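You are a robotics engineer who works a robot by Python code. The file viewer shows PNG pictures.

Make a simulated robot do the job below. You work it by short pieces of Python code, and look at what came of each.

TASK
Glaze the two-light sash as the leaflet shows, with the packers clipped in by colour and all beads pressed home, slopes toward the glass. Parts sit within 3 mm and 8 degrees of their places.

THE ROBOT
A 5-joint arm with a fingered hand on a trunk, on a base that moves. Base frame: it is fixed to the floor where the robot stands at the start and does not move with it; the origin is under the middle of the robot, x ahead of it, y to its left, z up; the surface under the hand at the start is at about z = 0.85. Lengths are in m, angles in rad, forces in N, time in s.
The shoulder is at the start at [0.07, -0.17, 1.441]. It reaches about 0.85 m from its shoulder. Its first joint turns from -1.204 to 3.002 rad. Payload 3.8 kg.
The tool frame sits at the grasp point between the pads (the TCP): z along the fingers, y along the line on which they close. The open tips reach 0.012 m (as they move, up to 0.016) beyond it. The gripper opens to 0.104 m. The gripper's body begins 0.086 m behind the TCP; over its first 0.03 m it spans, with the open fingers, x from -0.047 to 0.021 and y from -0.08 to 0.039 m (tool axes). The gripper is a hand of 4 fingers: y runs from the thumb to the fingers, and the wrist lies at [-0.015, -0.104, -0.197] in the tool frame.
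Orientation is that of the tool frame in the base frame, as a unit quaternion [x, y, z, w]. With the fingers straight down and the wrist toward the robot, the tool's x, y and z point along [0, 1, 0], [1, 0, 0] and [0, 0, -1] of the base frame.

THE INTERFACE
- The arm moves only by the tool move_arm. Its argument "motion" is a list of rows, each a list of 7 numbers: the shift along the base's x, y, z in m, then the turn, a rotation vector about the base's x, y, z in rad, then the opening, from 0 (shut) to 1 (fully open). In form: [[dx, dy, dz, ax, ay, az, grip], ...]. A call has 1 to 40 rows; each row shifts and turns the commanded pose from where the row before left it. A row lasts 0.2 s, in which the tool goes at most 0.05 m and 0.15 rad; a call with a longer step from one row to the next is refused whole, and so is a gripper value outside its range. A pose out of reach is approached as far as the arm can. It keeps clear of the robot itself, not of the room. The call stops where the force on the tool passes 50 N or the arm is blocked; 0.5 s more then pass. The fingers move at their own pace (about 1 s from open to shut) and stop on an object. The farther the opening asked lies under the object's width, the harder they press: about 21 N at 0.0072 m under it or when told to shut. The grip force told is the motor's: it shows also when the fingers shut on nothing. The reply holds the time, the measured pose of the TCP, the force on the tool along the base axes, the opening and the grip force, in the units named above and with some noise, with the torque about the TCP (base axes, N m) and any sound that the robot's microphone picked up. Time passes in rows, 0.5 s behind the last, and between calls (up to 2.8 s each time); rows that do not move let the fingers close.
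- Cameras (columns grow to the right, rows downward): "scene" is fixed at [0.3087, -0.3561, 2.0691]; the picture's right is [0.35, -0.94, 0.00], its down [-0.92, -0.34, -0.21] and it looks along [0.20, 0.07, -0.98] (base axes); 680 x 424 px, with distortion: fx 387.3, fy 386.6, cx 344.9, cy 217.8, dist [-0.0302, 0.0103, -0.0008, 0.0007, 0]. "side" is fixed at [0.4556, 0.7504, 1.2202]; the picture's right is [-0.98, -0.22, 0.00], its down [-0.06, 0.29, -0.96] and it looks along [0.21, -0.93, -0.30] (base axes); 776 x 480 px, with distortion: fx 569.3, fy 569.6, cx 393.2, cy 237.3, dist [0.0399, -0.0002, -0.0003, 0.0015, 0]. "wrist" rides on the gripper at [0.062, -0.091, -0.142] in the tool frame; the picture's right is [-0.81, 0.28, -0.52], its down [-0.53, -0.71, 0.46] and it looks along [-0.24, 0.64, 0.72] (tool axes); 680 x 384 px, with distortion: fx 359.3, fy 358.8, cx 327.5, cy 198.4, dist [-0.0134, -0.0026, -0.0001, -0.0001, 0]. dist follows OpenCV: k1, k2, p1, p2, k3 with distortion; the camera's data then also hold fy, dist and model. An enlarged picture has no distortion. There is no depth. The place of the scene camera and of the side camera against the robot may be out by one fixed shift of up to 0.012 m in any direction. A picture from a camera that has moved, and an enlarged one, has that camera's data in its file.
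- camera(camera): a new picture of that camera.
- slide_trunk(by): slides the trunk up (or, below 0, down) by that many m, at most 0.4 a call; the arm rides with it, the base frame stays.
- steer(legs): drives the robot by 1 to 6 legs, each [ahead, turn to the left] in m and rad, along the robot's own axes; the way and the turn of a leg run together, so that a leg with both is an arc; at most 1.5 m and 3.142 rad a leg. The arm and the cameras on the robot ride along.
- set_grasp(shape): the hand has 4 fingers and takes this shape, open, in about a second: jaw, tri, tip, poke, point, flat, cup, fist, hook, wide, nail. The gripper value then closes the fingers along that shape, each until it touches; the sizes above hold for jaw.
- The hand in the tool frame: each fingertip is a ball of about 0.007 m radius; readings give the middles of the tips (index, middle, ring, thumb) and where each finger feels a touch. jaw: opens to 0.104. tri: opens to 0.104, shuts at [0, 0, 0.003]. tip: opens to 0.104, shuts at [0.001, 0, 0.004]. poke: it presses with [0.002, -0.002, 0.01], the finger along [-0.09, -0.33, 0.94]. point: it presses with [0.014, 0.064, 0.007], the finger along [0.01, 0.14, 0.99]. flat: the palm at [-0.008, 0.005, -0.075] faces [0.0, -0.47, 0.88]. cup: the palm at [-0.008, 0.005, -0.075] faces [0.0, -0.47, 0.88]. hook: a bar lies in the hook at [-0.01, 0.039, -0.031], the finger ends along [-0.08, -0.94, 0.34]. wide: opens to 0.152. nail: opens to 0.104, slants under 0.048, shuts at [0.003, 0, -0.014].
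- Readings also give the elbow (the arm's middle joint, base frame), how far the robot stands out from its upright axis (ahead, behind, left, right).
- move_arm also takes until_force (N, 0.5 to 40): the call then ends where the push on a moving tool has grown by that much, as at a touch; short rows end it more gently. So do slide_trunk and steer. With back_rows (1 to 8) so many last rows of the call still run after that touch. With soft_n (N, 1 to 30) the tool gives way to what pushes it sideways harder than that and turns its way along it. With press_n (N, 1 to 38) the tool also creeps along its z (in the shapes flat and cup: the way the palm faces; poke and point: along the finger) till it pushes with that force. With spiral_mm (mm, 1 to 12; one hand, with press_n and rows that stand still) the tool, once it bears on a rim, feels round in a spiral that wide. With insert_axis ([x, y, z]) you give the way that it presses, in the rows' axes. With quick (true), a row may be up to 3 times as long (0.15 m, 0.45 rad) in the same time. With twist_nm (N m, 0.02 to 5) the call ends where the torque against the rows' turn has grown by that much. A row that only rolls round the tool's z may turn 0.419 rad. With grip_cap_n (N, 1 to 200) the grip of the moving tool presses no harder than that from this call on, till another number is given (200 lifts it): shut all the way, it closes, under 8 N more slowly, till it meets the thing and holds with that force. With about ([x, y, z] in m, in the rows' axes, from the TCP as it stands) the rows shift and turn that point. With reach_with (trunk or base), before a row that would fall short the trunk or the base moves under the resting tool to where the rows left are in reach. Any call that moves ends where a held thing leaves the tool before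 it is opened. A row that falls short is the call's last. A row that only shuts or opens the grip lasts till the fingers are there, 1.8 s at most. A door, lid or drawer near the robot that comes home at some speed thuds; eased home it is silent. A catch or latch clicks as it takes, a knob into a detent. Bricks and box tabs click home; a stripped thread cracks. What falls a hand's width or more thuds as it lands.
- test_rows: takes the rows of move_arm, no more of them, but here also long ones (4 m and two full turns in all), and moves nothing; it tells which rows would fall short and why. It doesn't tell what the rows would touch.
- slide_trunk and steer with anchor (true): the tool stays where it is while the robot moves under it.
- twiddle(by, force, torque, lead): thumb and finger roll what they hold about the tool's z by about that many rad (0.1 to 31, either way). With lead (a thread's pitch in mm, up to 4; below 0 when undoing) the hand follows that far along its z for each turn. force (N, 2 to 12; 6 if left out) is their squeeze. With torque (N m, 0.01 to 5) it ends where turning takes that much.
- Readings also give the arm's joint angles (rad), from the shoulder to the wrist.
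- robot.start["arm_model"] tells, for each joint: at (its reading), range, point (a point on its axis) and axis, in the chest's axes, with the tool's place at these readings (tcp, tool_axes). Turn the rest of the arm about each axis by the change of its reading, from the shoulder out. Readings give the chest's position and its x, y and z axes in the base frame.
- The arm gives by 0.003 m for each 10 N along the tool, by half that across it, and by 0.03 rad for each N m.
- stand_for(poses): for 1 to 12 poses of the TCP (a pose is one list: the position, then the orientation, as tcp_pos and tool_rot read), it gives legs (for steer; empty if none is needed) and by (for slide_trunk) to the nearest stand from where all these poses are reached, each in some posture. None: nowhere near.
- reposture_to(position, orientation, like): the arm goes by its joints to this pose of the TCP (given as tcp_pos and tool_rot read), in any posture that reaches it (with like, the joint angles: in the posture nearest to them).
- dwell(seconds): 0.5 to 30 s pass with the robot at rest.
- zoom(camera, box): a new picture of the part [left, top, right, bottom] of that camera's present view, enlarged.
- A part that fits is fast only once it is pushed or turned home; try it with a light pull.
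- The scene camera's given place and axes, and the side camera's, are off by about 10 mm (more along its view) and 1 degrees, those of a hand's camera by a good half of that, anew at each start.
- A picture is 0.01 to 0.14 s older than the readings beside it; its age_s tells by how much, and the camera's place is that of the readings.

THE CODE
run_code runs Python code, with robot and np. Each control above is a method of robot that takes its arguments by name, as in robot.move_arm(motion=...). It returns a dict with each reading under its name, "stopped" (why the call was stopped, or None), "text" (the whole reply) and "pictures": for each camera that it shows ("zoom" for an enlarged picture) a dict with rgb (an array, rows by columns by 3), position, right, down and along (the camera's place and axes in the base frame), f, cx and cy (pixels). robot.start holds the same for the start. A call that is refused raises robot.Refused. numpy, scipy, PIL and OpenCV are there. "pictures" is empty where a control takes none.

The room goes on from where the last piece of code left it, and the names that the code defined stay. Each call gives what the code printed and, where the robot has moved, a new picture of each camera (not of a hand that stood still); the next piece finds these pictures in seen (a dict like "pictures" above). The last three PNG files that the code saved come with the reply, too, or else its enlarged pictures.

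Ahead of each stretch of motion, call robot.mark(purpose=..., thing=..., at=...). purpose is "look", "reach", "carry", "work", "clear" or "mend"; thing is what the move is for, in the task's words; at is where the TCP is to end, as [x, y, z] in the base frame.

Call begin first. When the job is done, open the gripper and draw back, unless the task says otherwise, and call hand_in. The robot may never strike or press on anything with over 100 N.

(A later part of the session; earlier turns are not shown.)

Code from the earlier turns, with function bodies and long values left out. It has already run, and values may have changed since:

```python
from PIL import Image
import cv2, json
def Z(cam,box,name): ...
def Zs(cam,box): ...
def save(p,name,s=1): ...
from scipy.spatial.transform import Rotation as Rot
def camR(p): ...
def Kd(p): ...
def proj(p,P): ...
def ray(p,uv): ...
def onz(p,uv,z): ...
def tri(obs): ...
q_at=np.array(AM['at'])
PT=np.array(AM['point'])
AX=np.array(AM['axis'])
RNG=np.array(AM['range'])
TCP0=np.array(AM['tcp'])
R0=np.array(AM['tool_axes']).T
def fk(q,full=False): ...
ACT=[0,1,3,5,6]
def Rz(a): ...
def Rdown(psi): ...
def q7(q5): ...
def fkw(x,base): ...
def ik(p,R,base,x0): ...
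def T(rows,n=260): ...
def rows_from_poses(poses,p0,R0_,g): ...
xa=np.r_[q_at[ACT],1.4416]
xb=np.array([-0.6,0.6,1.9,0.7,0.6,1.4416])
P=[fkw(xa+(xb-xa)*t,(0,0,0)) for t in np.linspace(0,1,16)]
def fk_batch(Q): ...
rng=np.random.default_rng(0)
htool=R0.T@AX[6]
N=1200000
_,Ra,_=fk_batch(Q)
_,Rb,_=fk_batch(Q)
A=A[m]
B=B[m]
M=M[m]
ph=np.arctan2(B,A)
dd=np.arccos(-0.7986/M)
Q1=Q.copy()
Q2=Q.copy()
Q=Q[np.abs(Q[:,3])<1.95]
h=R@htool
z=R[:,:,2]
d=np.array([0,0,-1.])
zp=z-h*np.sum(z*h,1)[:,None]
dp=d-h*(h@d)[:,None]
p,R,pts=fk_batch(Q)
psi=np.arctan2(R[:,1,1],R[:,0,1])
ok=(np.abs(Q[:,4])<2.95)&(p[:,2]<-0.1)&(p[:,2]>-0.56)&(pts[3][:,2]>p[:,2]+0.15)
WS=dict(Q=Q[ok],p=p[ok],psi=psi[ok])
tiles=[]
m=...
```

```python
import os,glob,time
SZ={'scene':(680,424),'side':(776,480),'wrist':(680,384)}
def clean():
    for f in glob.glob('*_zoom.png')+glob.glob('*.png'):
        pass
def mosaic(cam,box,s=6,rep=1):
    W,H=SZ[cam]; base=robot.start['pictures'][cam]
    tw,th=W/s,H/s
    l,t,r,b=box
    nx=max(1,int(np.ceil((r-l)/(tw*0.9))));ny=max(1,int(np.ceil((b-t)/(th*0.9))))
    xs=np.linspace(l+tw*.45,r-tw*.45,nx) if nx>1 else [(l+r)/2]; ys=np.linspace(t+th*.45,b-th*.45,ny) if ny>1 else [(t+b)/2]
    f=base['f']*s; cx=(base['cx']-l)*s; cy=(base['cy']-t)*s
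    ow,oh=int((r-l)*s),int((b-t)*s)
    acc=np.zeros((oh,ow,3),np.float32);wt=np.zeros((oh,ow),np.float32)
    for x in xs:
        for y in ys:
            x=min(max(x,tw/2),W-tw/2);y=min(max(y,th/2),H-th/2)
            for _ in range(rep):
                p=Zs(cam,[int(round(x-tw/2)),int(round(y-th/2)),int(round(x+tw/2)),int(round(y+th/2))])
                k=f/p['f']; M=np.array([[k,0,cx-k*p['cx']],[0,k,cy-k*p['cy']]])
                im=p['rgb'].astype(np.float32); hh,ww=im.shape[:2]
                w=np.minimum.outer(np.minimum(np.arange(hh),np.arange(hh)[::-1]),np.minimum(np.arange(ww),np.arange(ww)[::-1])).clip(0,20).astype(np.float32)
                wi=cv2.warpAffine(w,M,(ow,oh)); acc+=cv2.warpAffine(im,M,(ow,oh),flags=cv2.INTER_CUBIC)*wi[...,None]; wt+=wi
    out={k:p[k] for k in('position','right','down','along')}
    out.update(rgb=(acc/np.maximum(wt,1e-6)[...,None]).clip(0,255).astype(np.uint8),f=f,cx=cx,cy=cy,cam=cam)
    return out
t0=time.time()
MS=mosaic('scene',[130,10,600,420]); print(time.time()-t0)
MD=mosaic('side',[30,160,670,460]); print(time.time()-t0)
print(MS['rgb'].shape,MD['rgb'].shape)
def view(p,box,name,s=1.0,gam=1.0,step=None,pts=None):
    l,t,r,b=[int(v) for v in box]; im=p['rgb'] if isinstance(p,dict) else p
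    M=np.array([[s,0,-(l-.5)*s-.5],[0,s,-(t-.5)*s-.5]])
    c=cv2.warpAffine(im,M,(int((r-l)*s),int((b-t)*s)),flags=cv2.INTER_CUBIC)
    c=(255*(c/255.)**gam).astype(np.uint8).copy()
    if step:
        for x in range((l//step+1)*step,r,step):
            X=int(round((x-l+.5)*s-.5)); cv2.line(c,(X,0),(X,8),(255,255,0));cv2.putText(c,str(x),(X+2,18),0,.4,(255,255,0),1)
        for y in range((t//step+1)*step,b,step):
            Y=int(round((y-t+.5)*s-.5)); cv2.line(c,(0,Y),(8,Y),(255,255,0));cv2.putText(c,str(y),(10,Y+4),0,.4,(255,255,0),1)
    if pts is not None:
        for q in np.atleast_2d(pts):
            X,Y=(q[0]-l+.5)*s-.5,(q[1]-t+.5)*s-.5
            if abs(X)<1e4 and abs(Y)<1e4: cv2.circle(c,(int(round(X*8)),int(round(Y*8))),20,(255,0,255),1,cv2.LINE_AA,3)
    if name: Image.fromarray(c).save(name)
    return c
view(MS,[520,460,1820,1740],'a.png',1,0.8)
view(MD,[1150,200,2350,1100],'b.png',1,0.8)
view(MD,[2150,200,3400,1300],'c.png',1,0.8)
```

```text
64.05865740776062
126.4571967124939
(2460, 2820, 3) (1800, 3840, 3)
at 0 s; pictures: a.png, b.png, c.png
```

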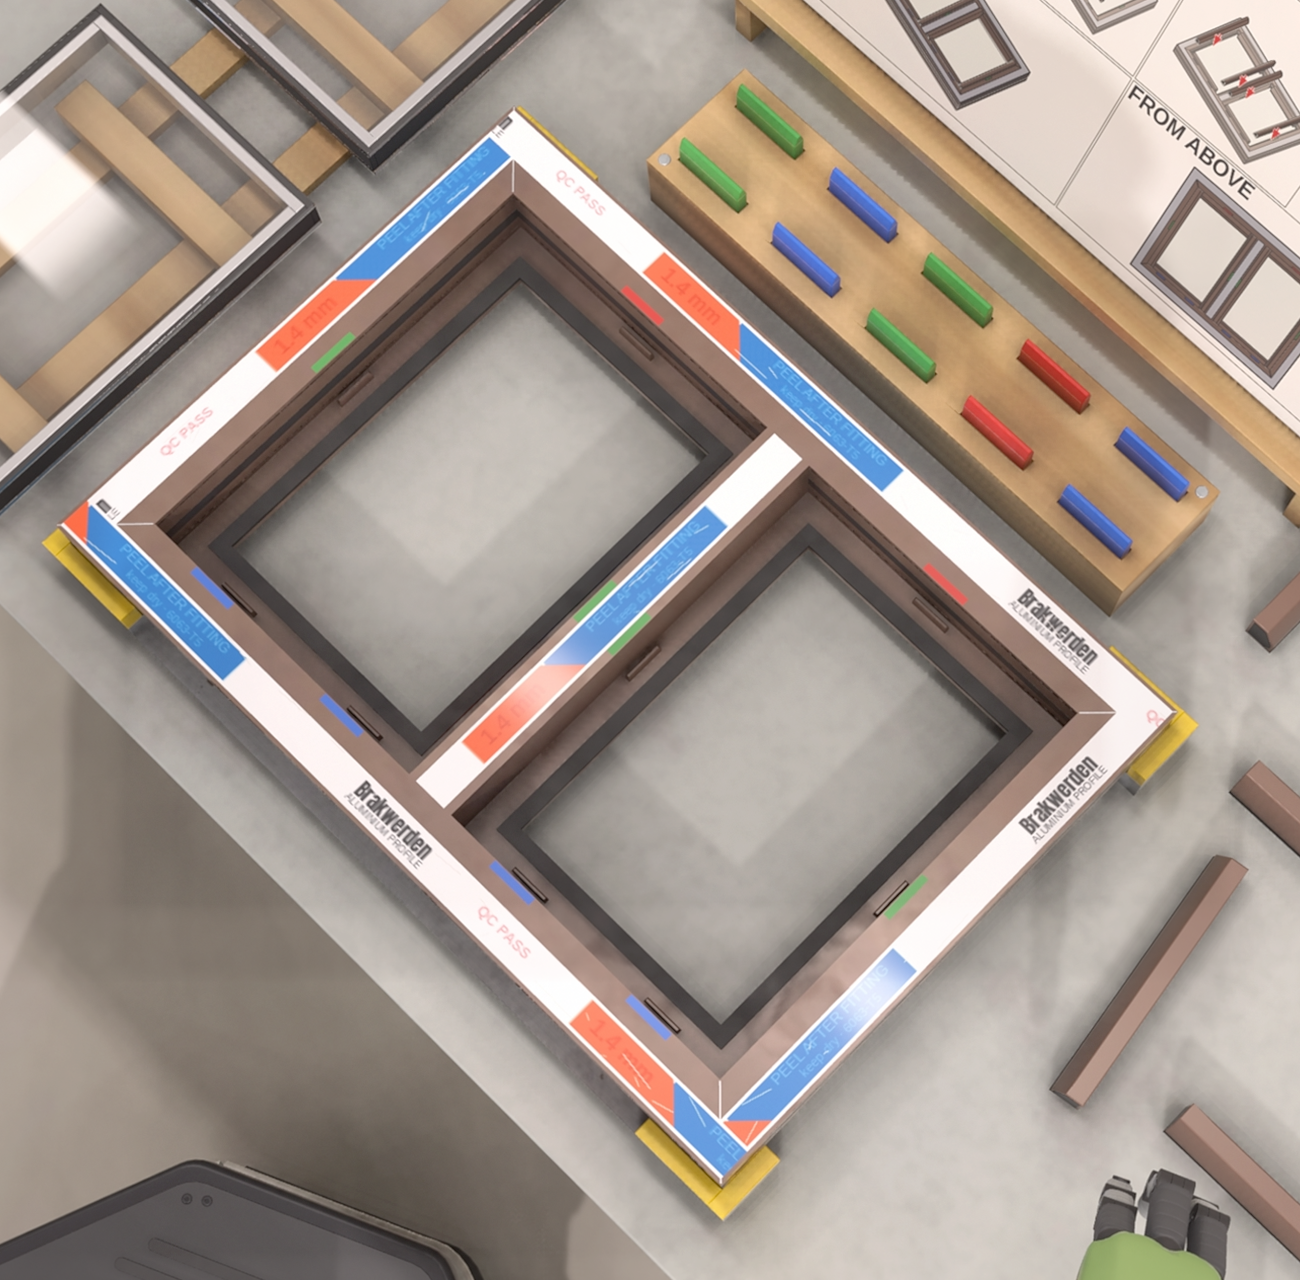

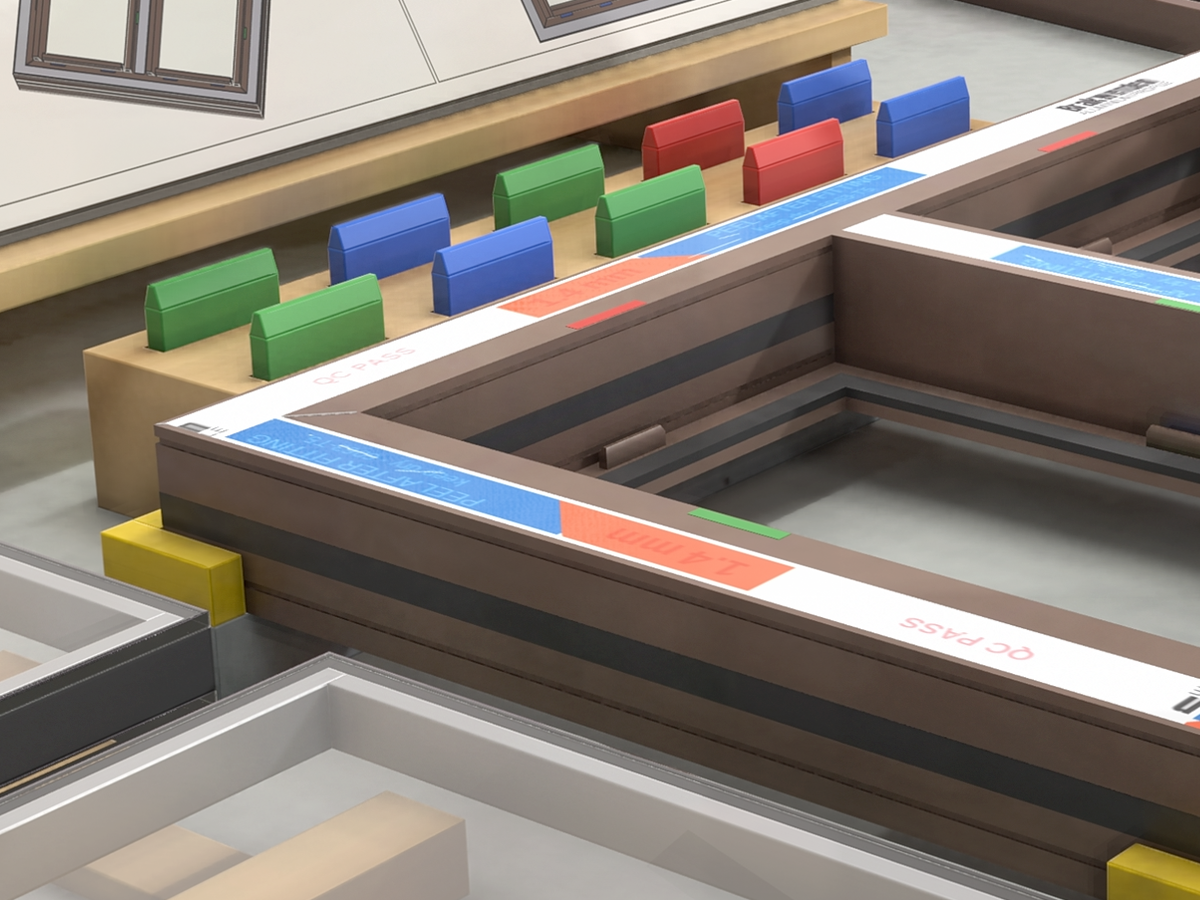

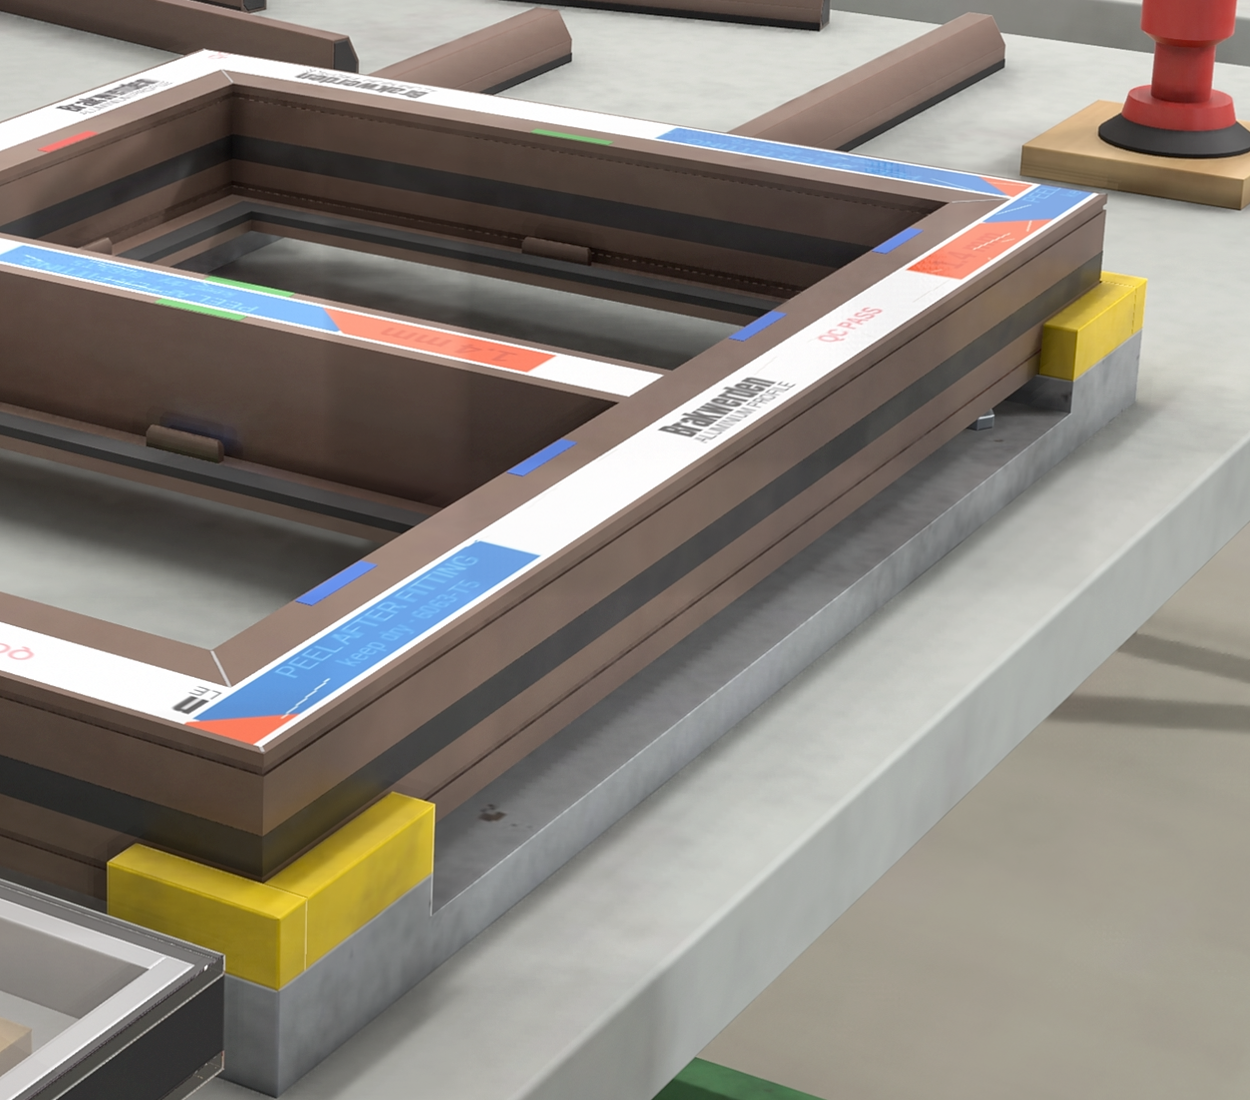

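```python
def blob(p,uv,r=45,tol=38):
    im=p['rgb']; u,v=int(uv[0]),int(uv[1])
    l,t=max(u-r,0),max(v-r,0)
    c=cv2.cvtColor(im[t:v+r,l:u+r],cv2.COLOR_RGB2LAB).astype(float)
    ref=c[v-t-1:v-t+2,u-l-1:u-l+2].reshape(-1,3).mean(0)
    d=np.linalg.norm((c-ref)*[0.4,1,1],axis=2)
    m=(d<tol).astype(np.uint8); n,lab=cv2.connectedComponents(m,connectivity=4)
    yy,xx=np.nonzero(lab==lab[v-t,u-l]); return np.array([xx.mean()+l,yy.mean()+t]),len(xx)
oS=np.array([520,460]);oB=np.array([1150,200]);oC=np.array([2150,200])
marks={'b1':((212,588),oC+(335,583)),'b2':((342,716),oC+(542,457)),'b3':((511,883),oC+(756,325)),'b4':((648,1018),oC+(897,240)),
'g1':((333,352),oB+(738,523)),'g2':((594,601),oC+(199,309)),'g3':((629,635),oC+(250,285)),'g4':((906,897),oC+(572,136)),
'r1':((642,305),oB+(606,314)),'r2':((945,584),oB+(1067,141))}
OBS=[] # (name, picture, uv, sigma px)
for k,(a,b) in marks.items():
    ua,na=blob(MS,oS+a,tol=25);ub,nb=blob(MD,b,r=70,tol=25)
    print(k,ua-oS-a,na,ub-b,nb,tri([(MS,ua),(MD,ub)]))
    OBS+= [(k,MS,ua,.5),(k,MD,ub,.7)]
view(MS,[130,500,900,1250],'a.png',1.5,0.8,50)
view(MD,[0,550,1400,1300],'b.png',1,0.8,100)
view(MD,[1000,800,2500,1800],'c.png',1,0.8,100)
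```

```text
b1 [ 0.0746 -0.2727] 429 [ 0.6847 -0.4048] 961 (array([0.541 , 0.0364, 0.9227]), [0.002685804719704066, 0.00268580471970417])
b2 [-0.7623 -1.1525] 446 [-0.6346  0.1394] 739 (array([ 0.5018, -0.0524,  0.9239]), [0.002550665437931859, 0.002550665437931799])
b3 [ 0.2785 -1.0928] 474 [1.1316 0.5244] 532 (array([ 0.4518, -0.1658,  0.9256]), [0.0022833506856648686, 0.0022833506856648205])
b4 [-0.3928 -1.5711] 499 [-0.0475  0.1473] 421 (array([ 0.4129, -0.254 ,  0.9268]), [0.002223899726771071, 0.002223899726771084])
g1 [-0.3511  0.0484] 413 [0.8948 0.1221] 827 (array([0.6831, 0.0295, 0.9218]), [0.0034523709310936763, 0.003452370931093738])
g2 [ 0.637  -0.3904] 438 [ 1.3955 -0.2515] 493 (array([ 0.6038, -0.1505,  0.924 ]), [0.003166342988878514, 0.0031663429888786412])
g3 [-0.0804 -1.413 ] 460 [-0.2772  1.2727] 451 (array([ 0.5935, -0.1734,  0.9243]), [0.0031204822759362447, 0.003120482275935991])
g4 [-0.6069 -0.7538] 524 [-0.381   0.2989] 378 (array([ 0.5147, -0.3523,  0.9266]), [0.0029935537068838014, 0.002993553706883525])
r1 [ 0.0672 -0.0149] 402 [-0.0411  0.1272] 511 (array([ 0.7656, -0.1133,  0.9222]), [0.004062985414338503, 0.0040629854143386605])
r2 [ 0.2428 -0.2252] 453 [ 0.5512 -0.0602] 332 (array([ 0.6762, -0.3158,  0.9246]), [0.003930180248126667, 0.003930180248126887])
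at 0 s; pictures: a.png, b.png, c.png
```

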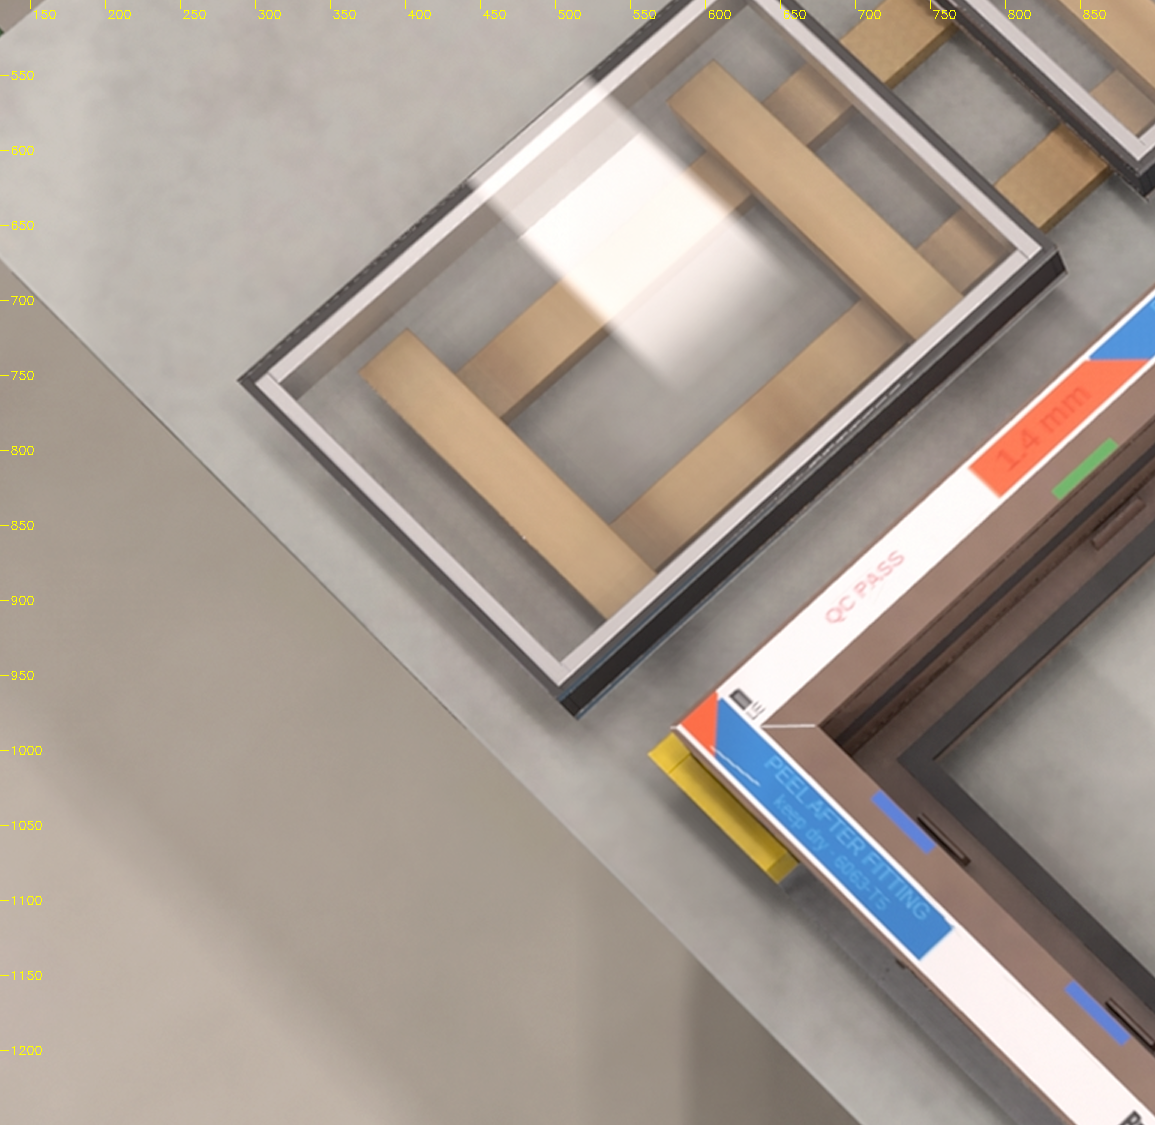

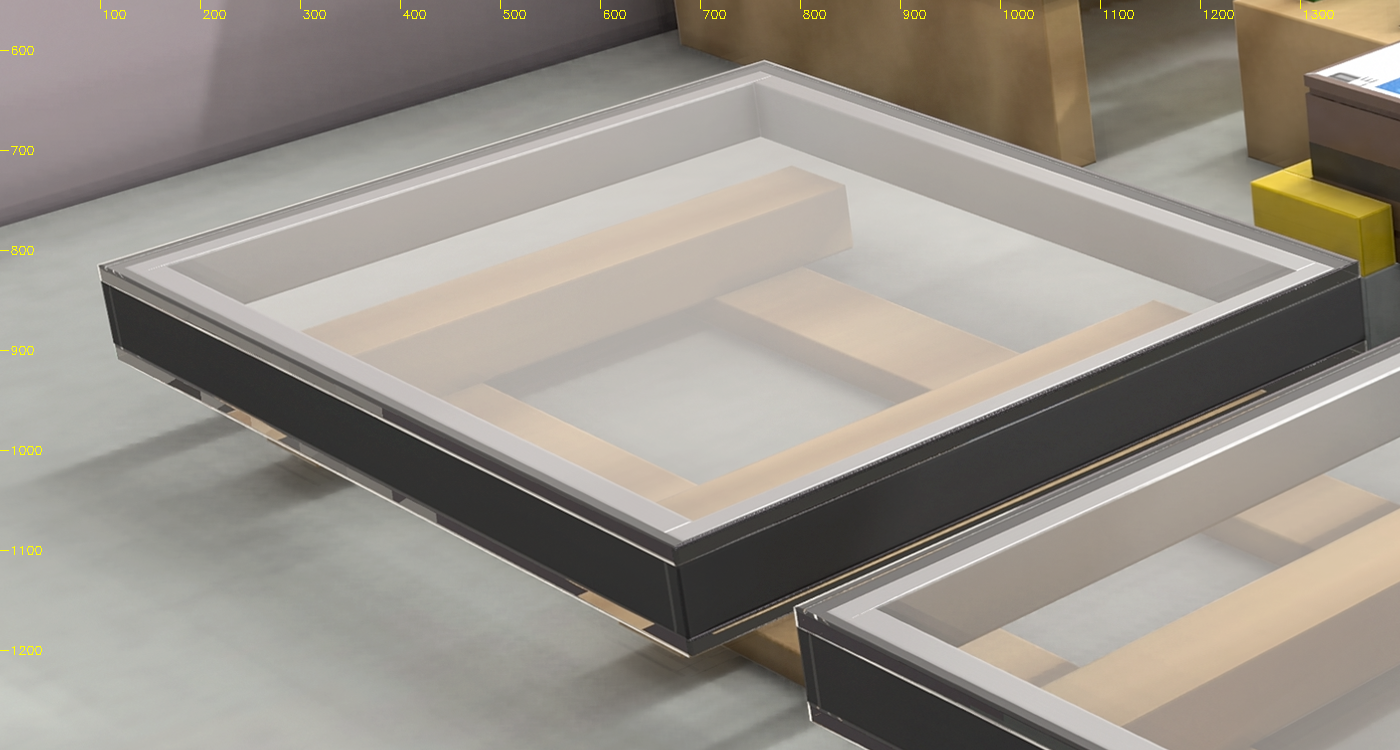

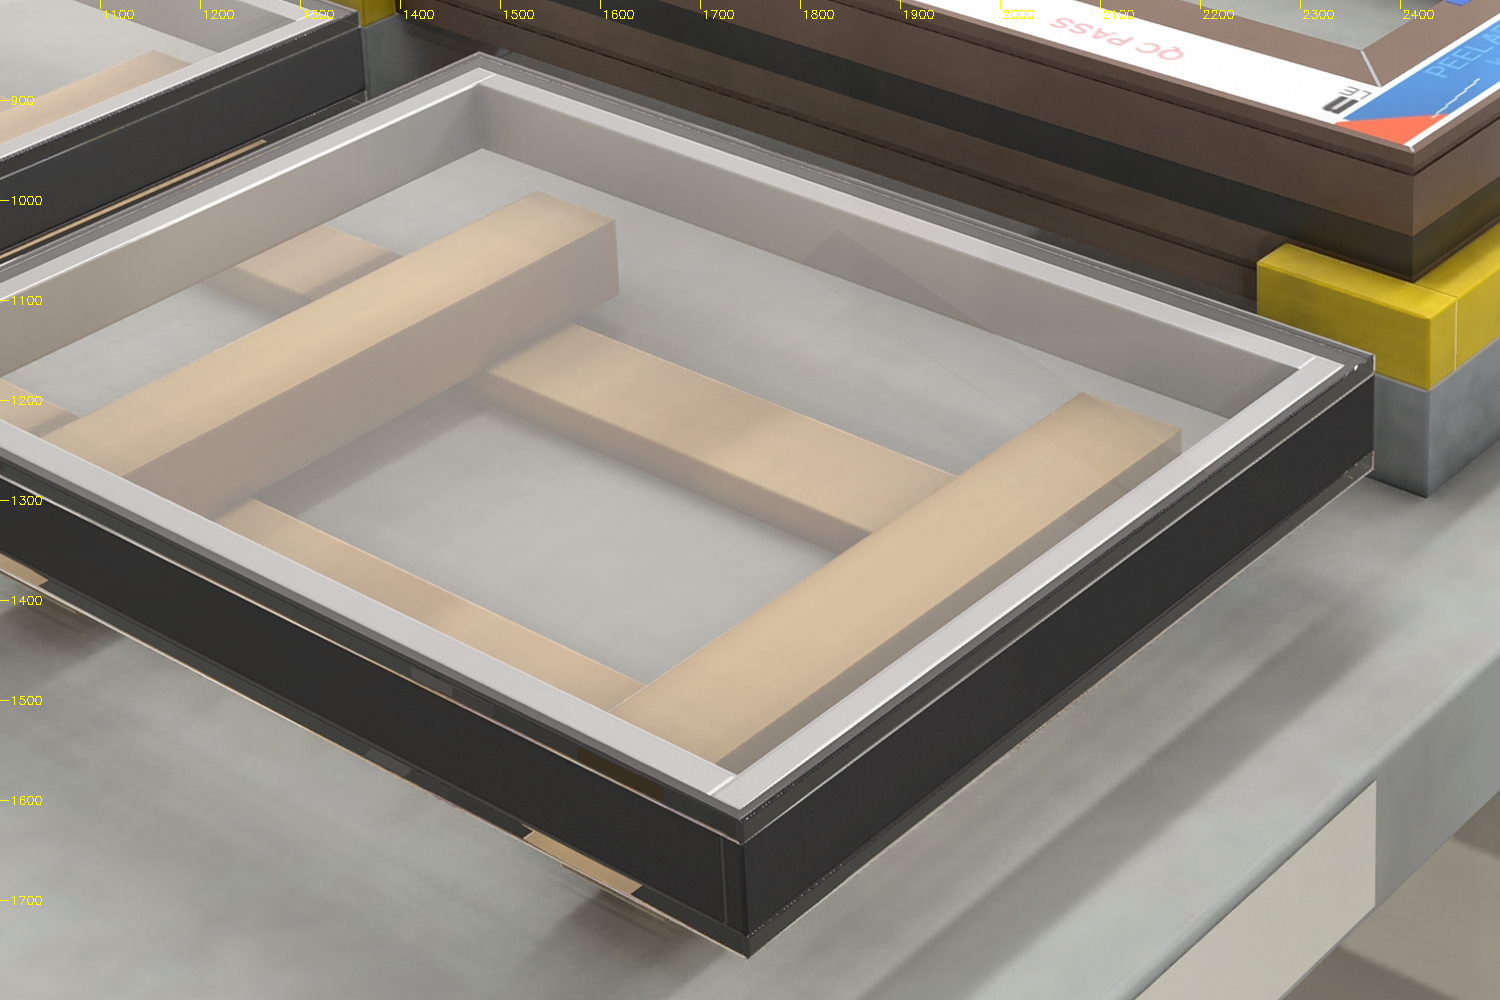

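```python
view(MS,[620,110,1270,680],'a.png',1.6,0.8,50)
view(MS,[1500,700,2820,2300],'b.png',1,0.8,100)
view(MD,[2000,0,3840,520],'c.png',1,0.8,100)
```

```text
at 0 s; pictures: a.png, b.png, c.png
```

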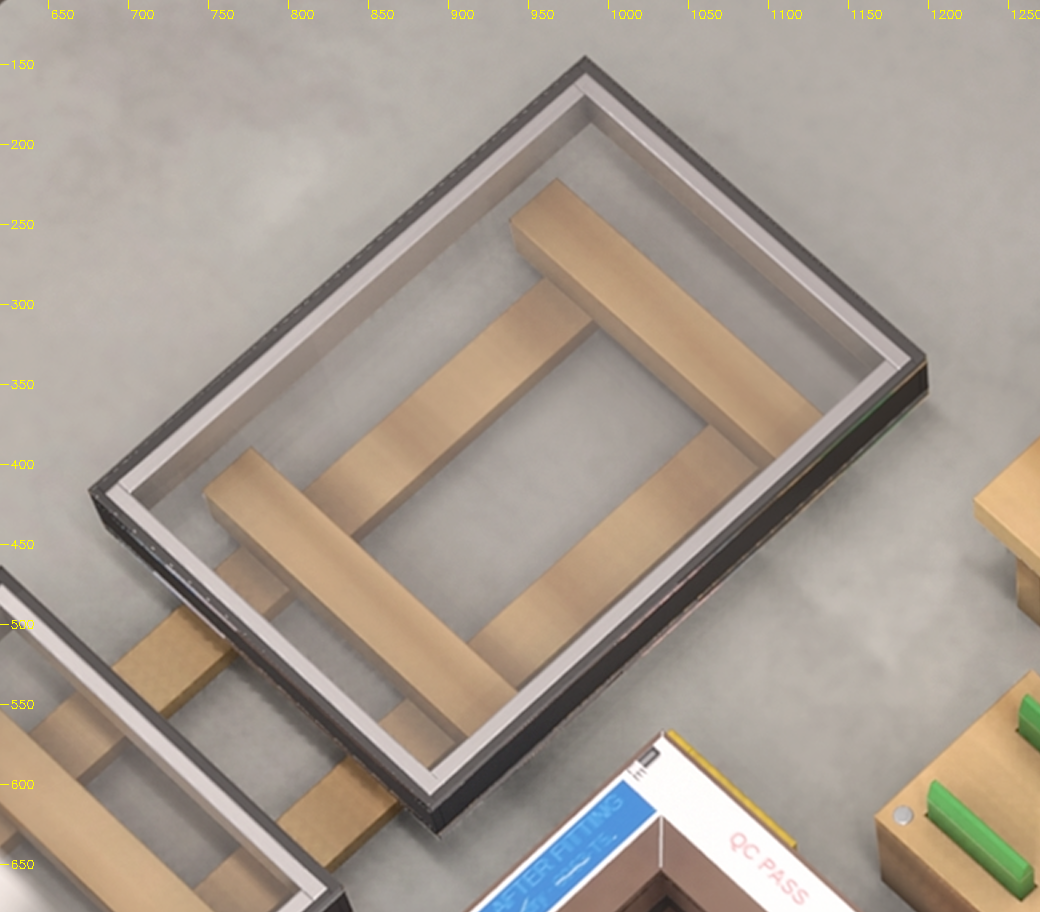

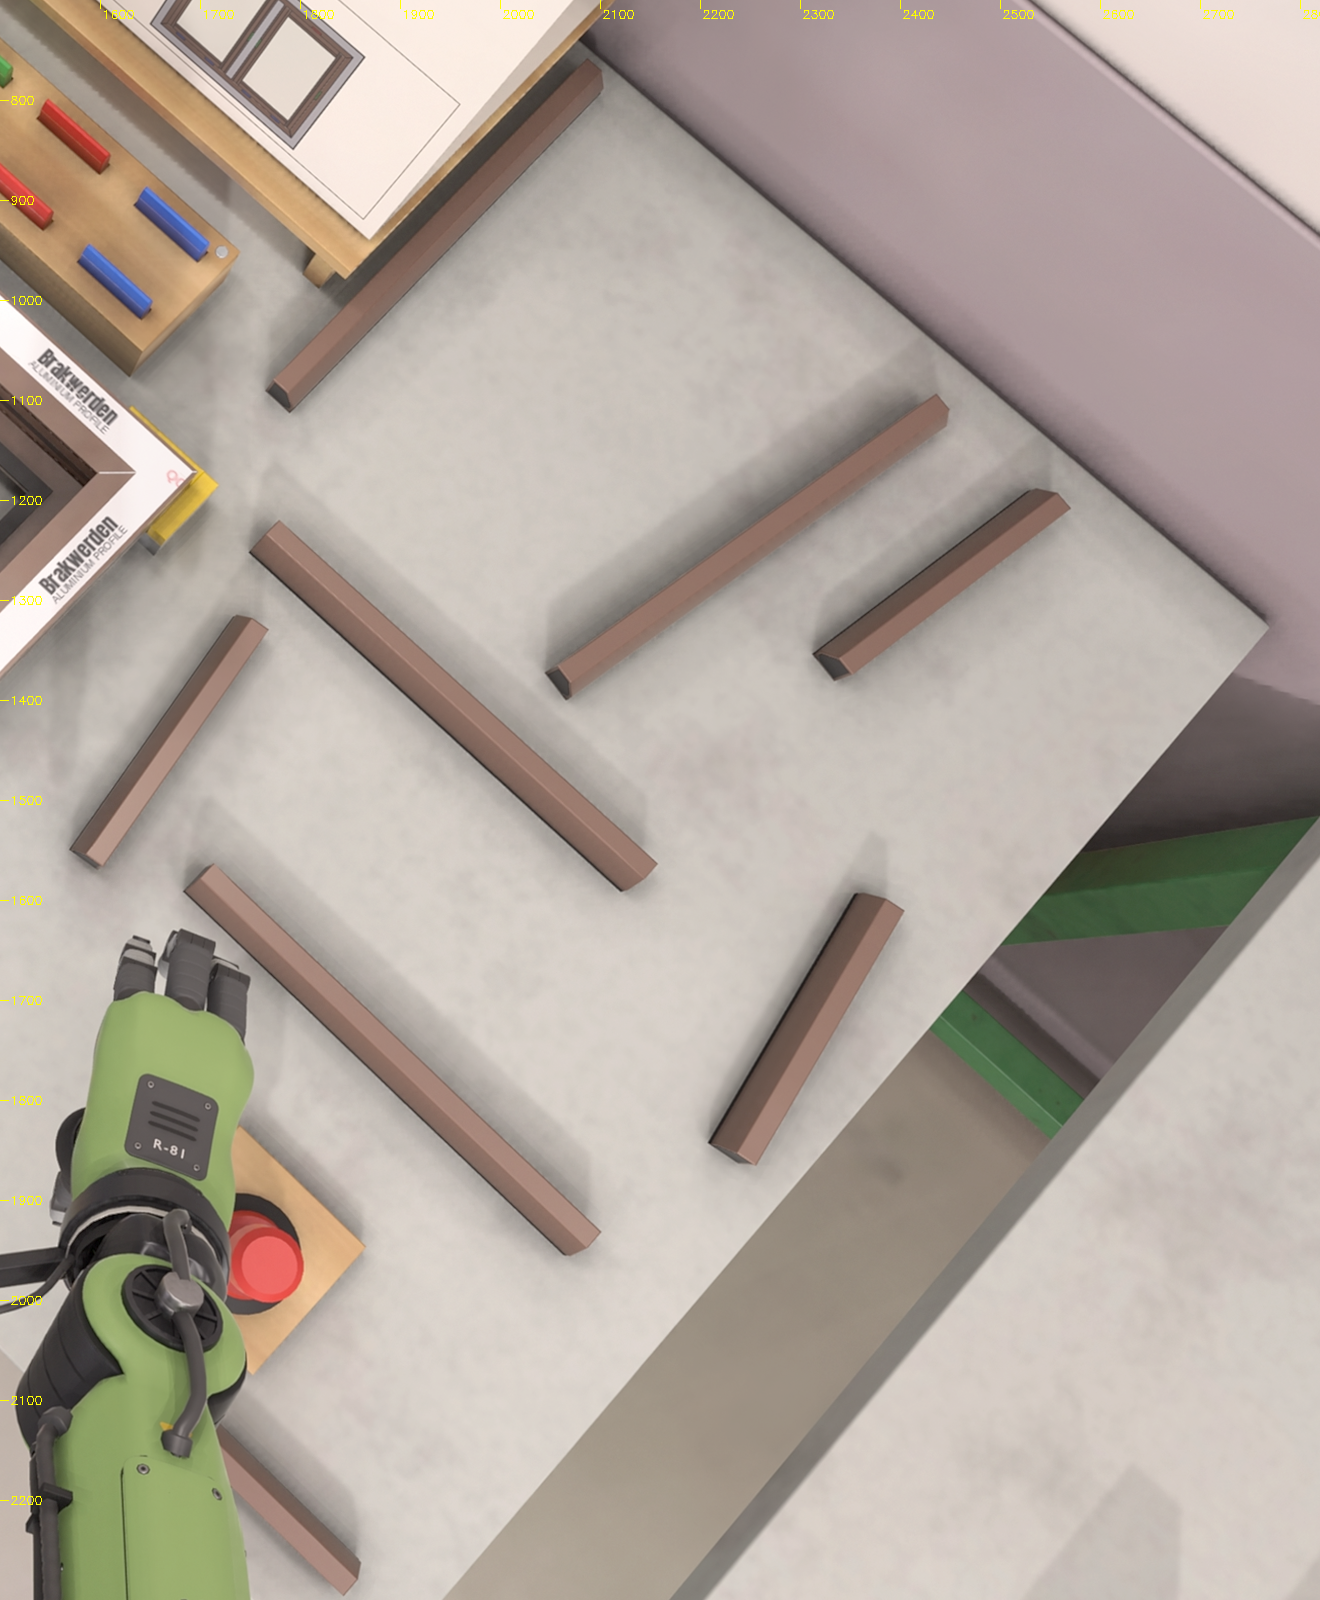

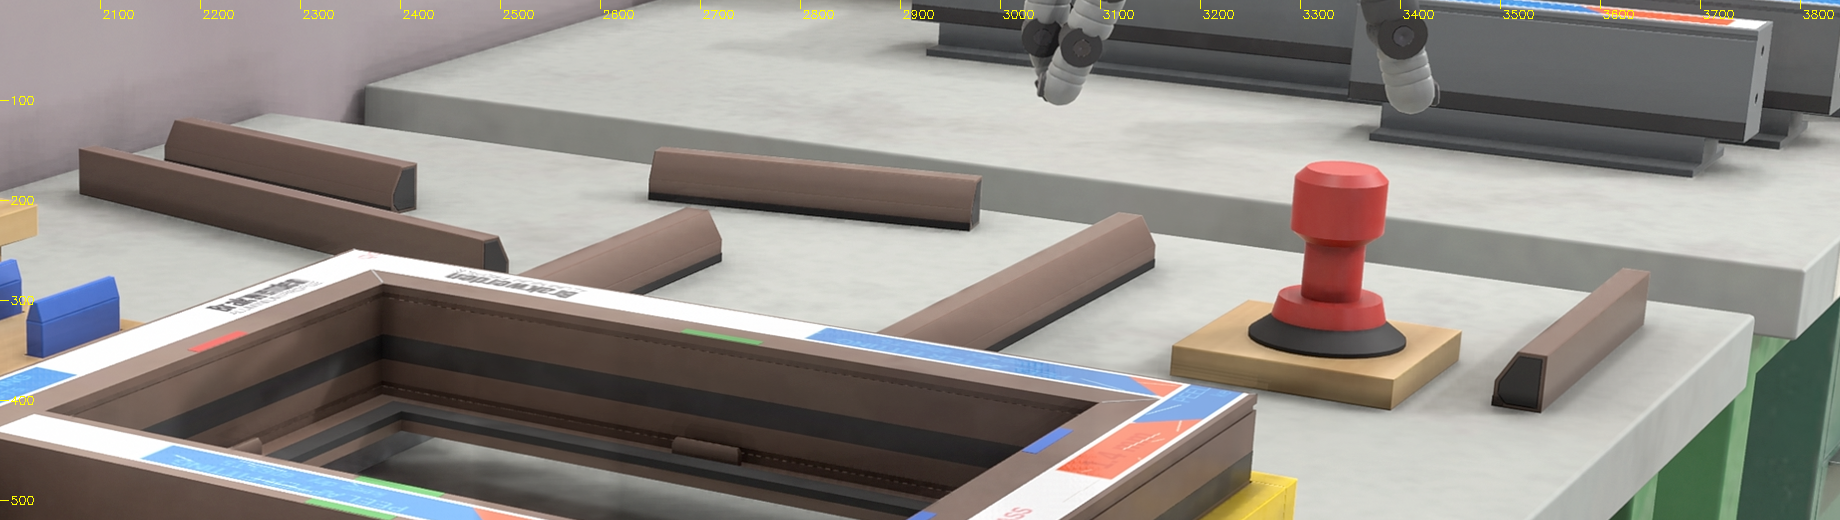

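```python
r=robot.camera(camera='wrist'); print(r.keys()); print(r['text'])
W0=Zs('wrist',[0,0,380,215]); print({k:v for k,v in W0.items() if k!='rgb'})
view(W0,[0,0,680,384],'a.png',2,0.8,50)
H0=Zs('side',[520,70,690,190]); view(H0,[0,0,776,480],'b.png',2,0.7,50)
```

```text
dict_keys(['stopped', 'text', 'taken', 'pictures'])
taken
{'position': array([ 0.2562, -0.426 ,  1.1234]), 'right': array([ 0.2756, -0.8111,  0.5158]), 'down': array([-0.712 , -0.5328, -0.4573]), 'along': array([ 0.6458, -0.2412, -0.7244]), 'f': 630.3, 'cx': 586.4, 'cy': 355.2, 'age_s': 0.102}
at 0 s; pictures: a.png, b.png
```

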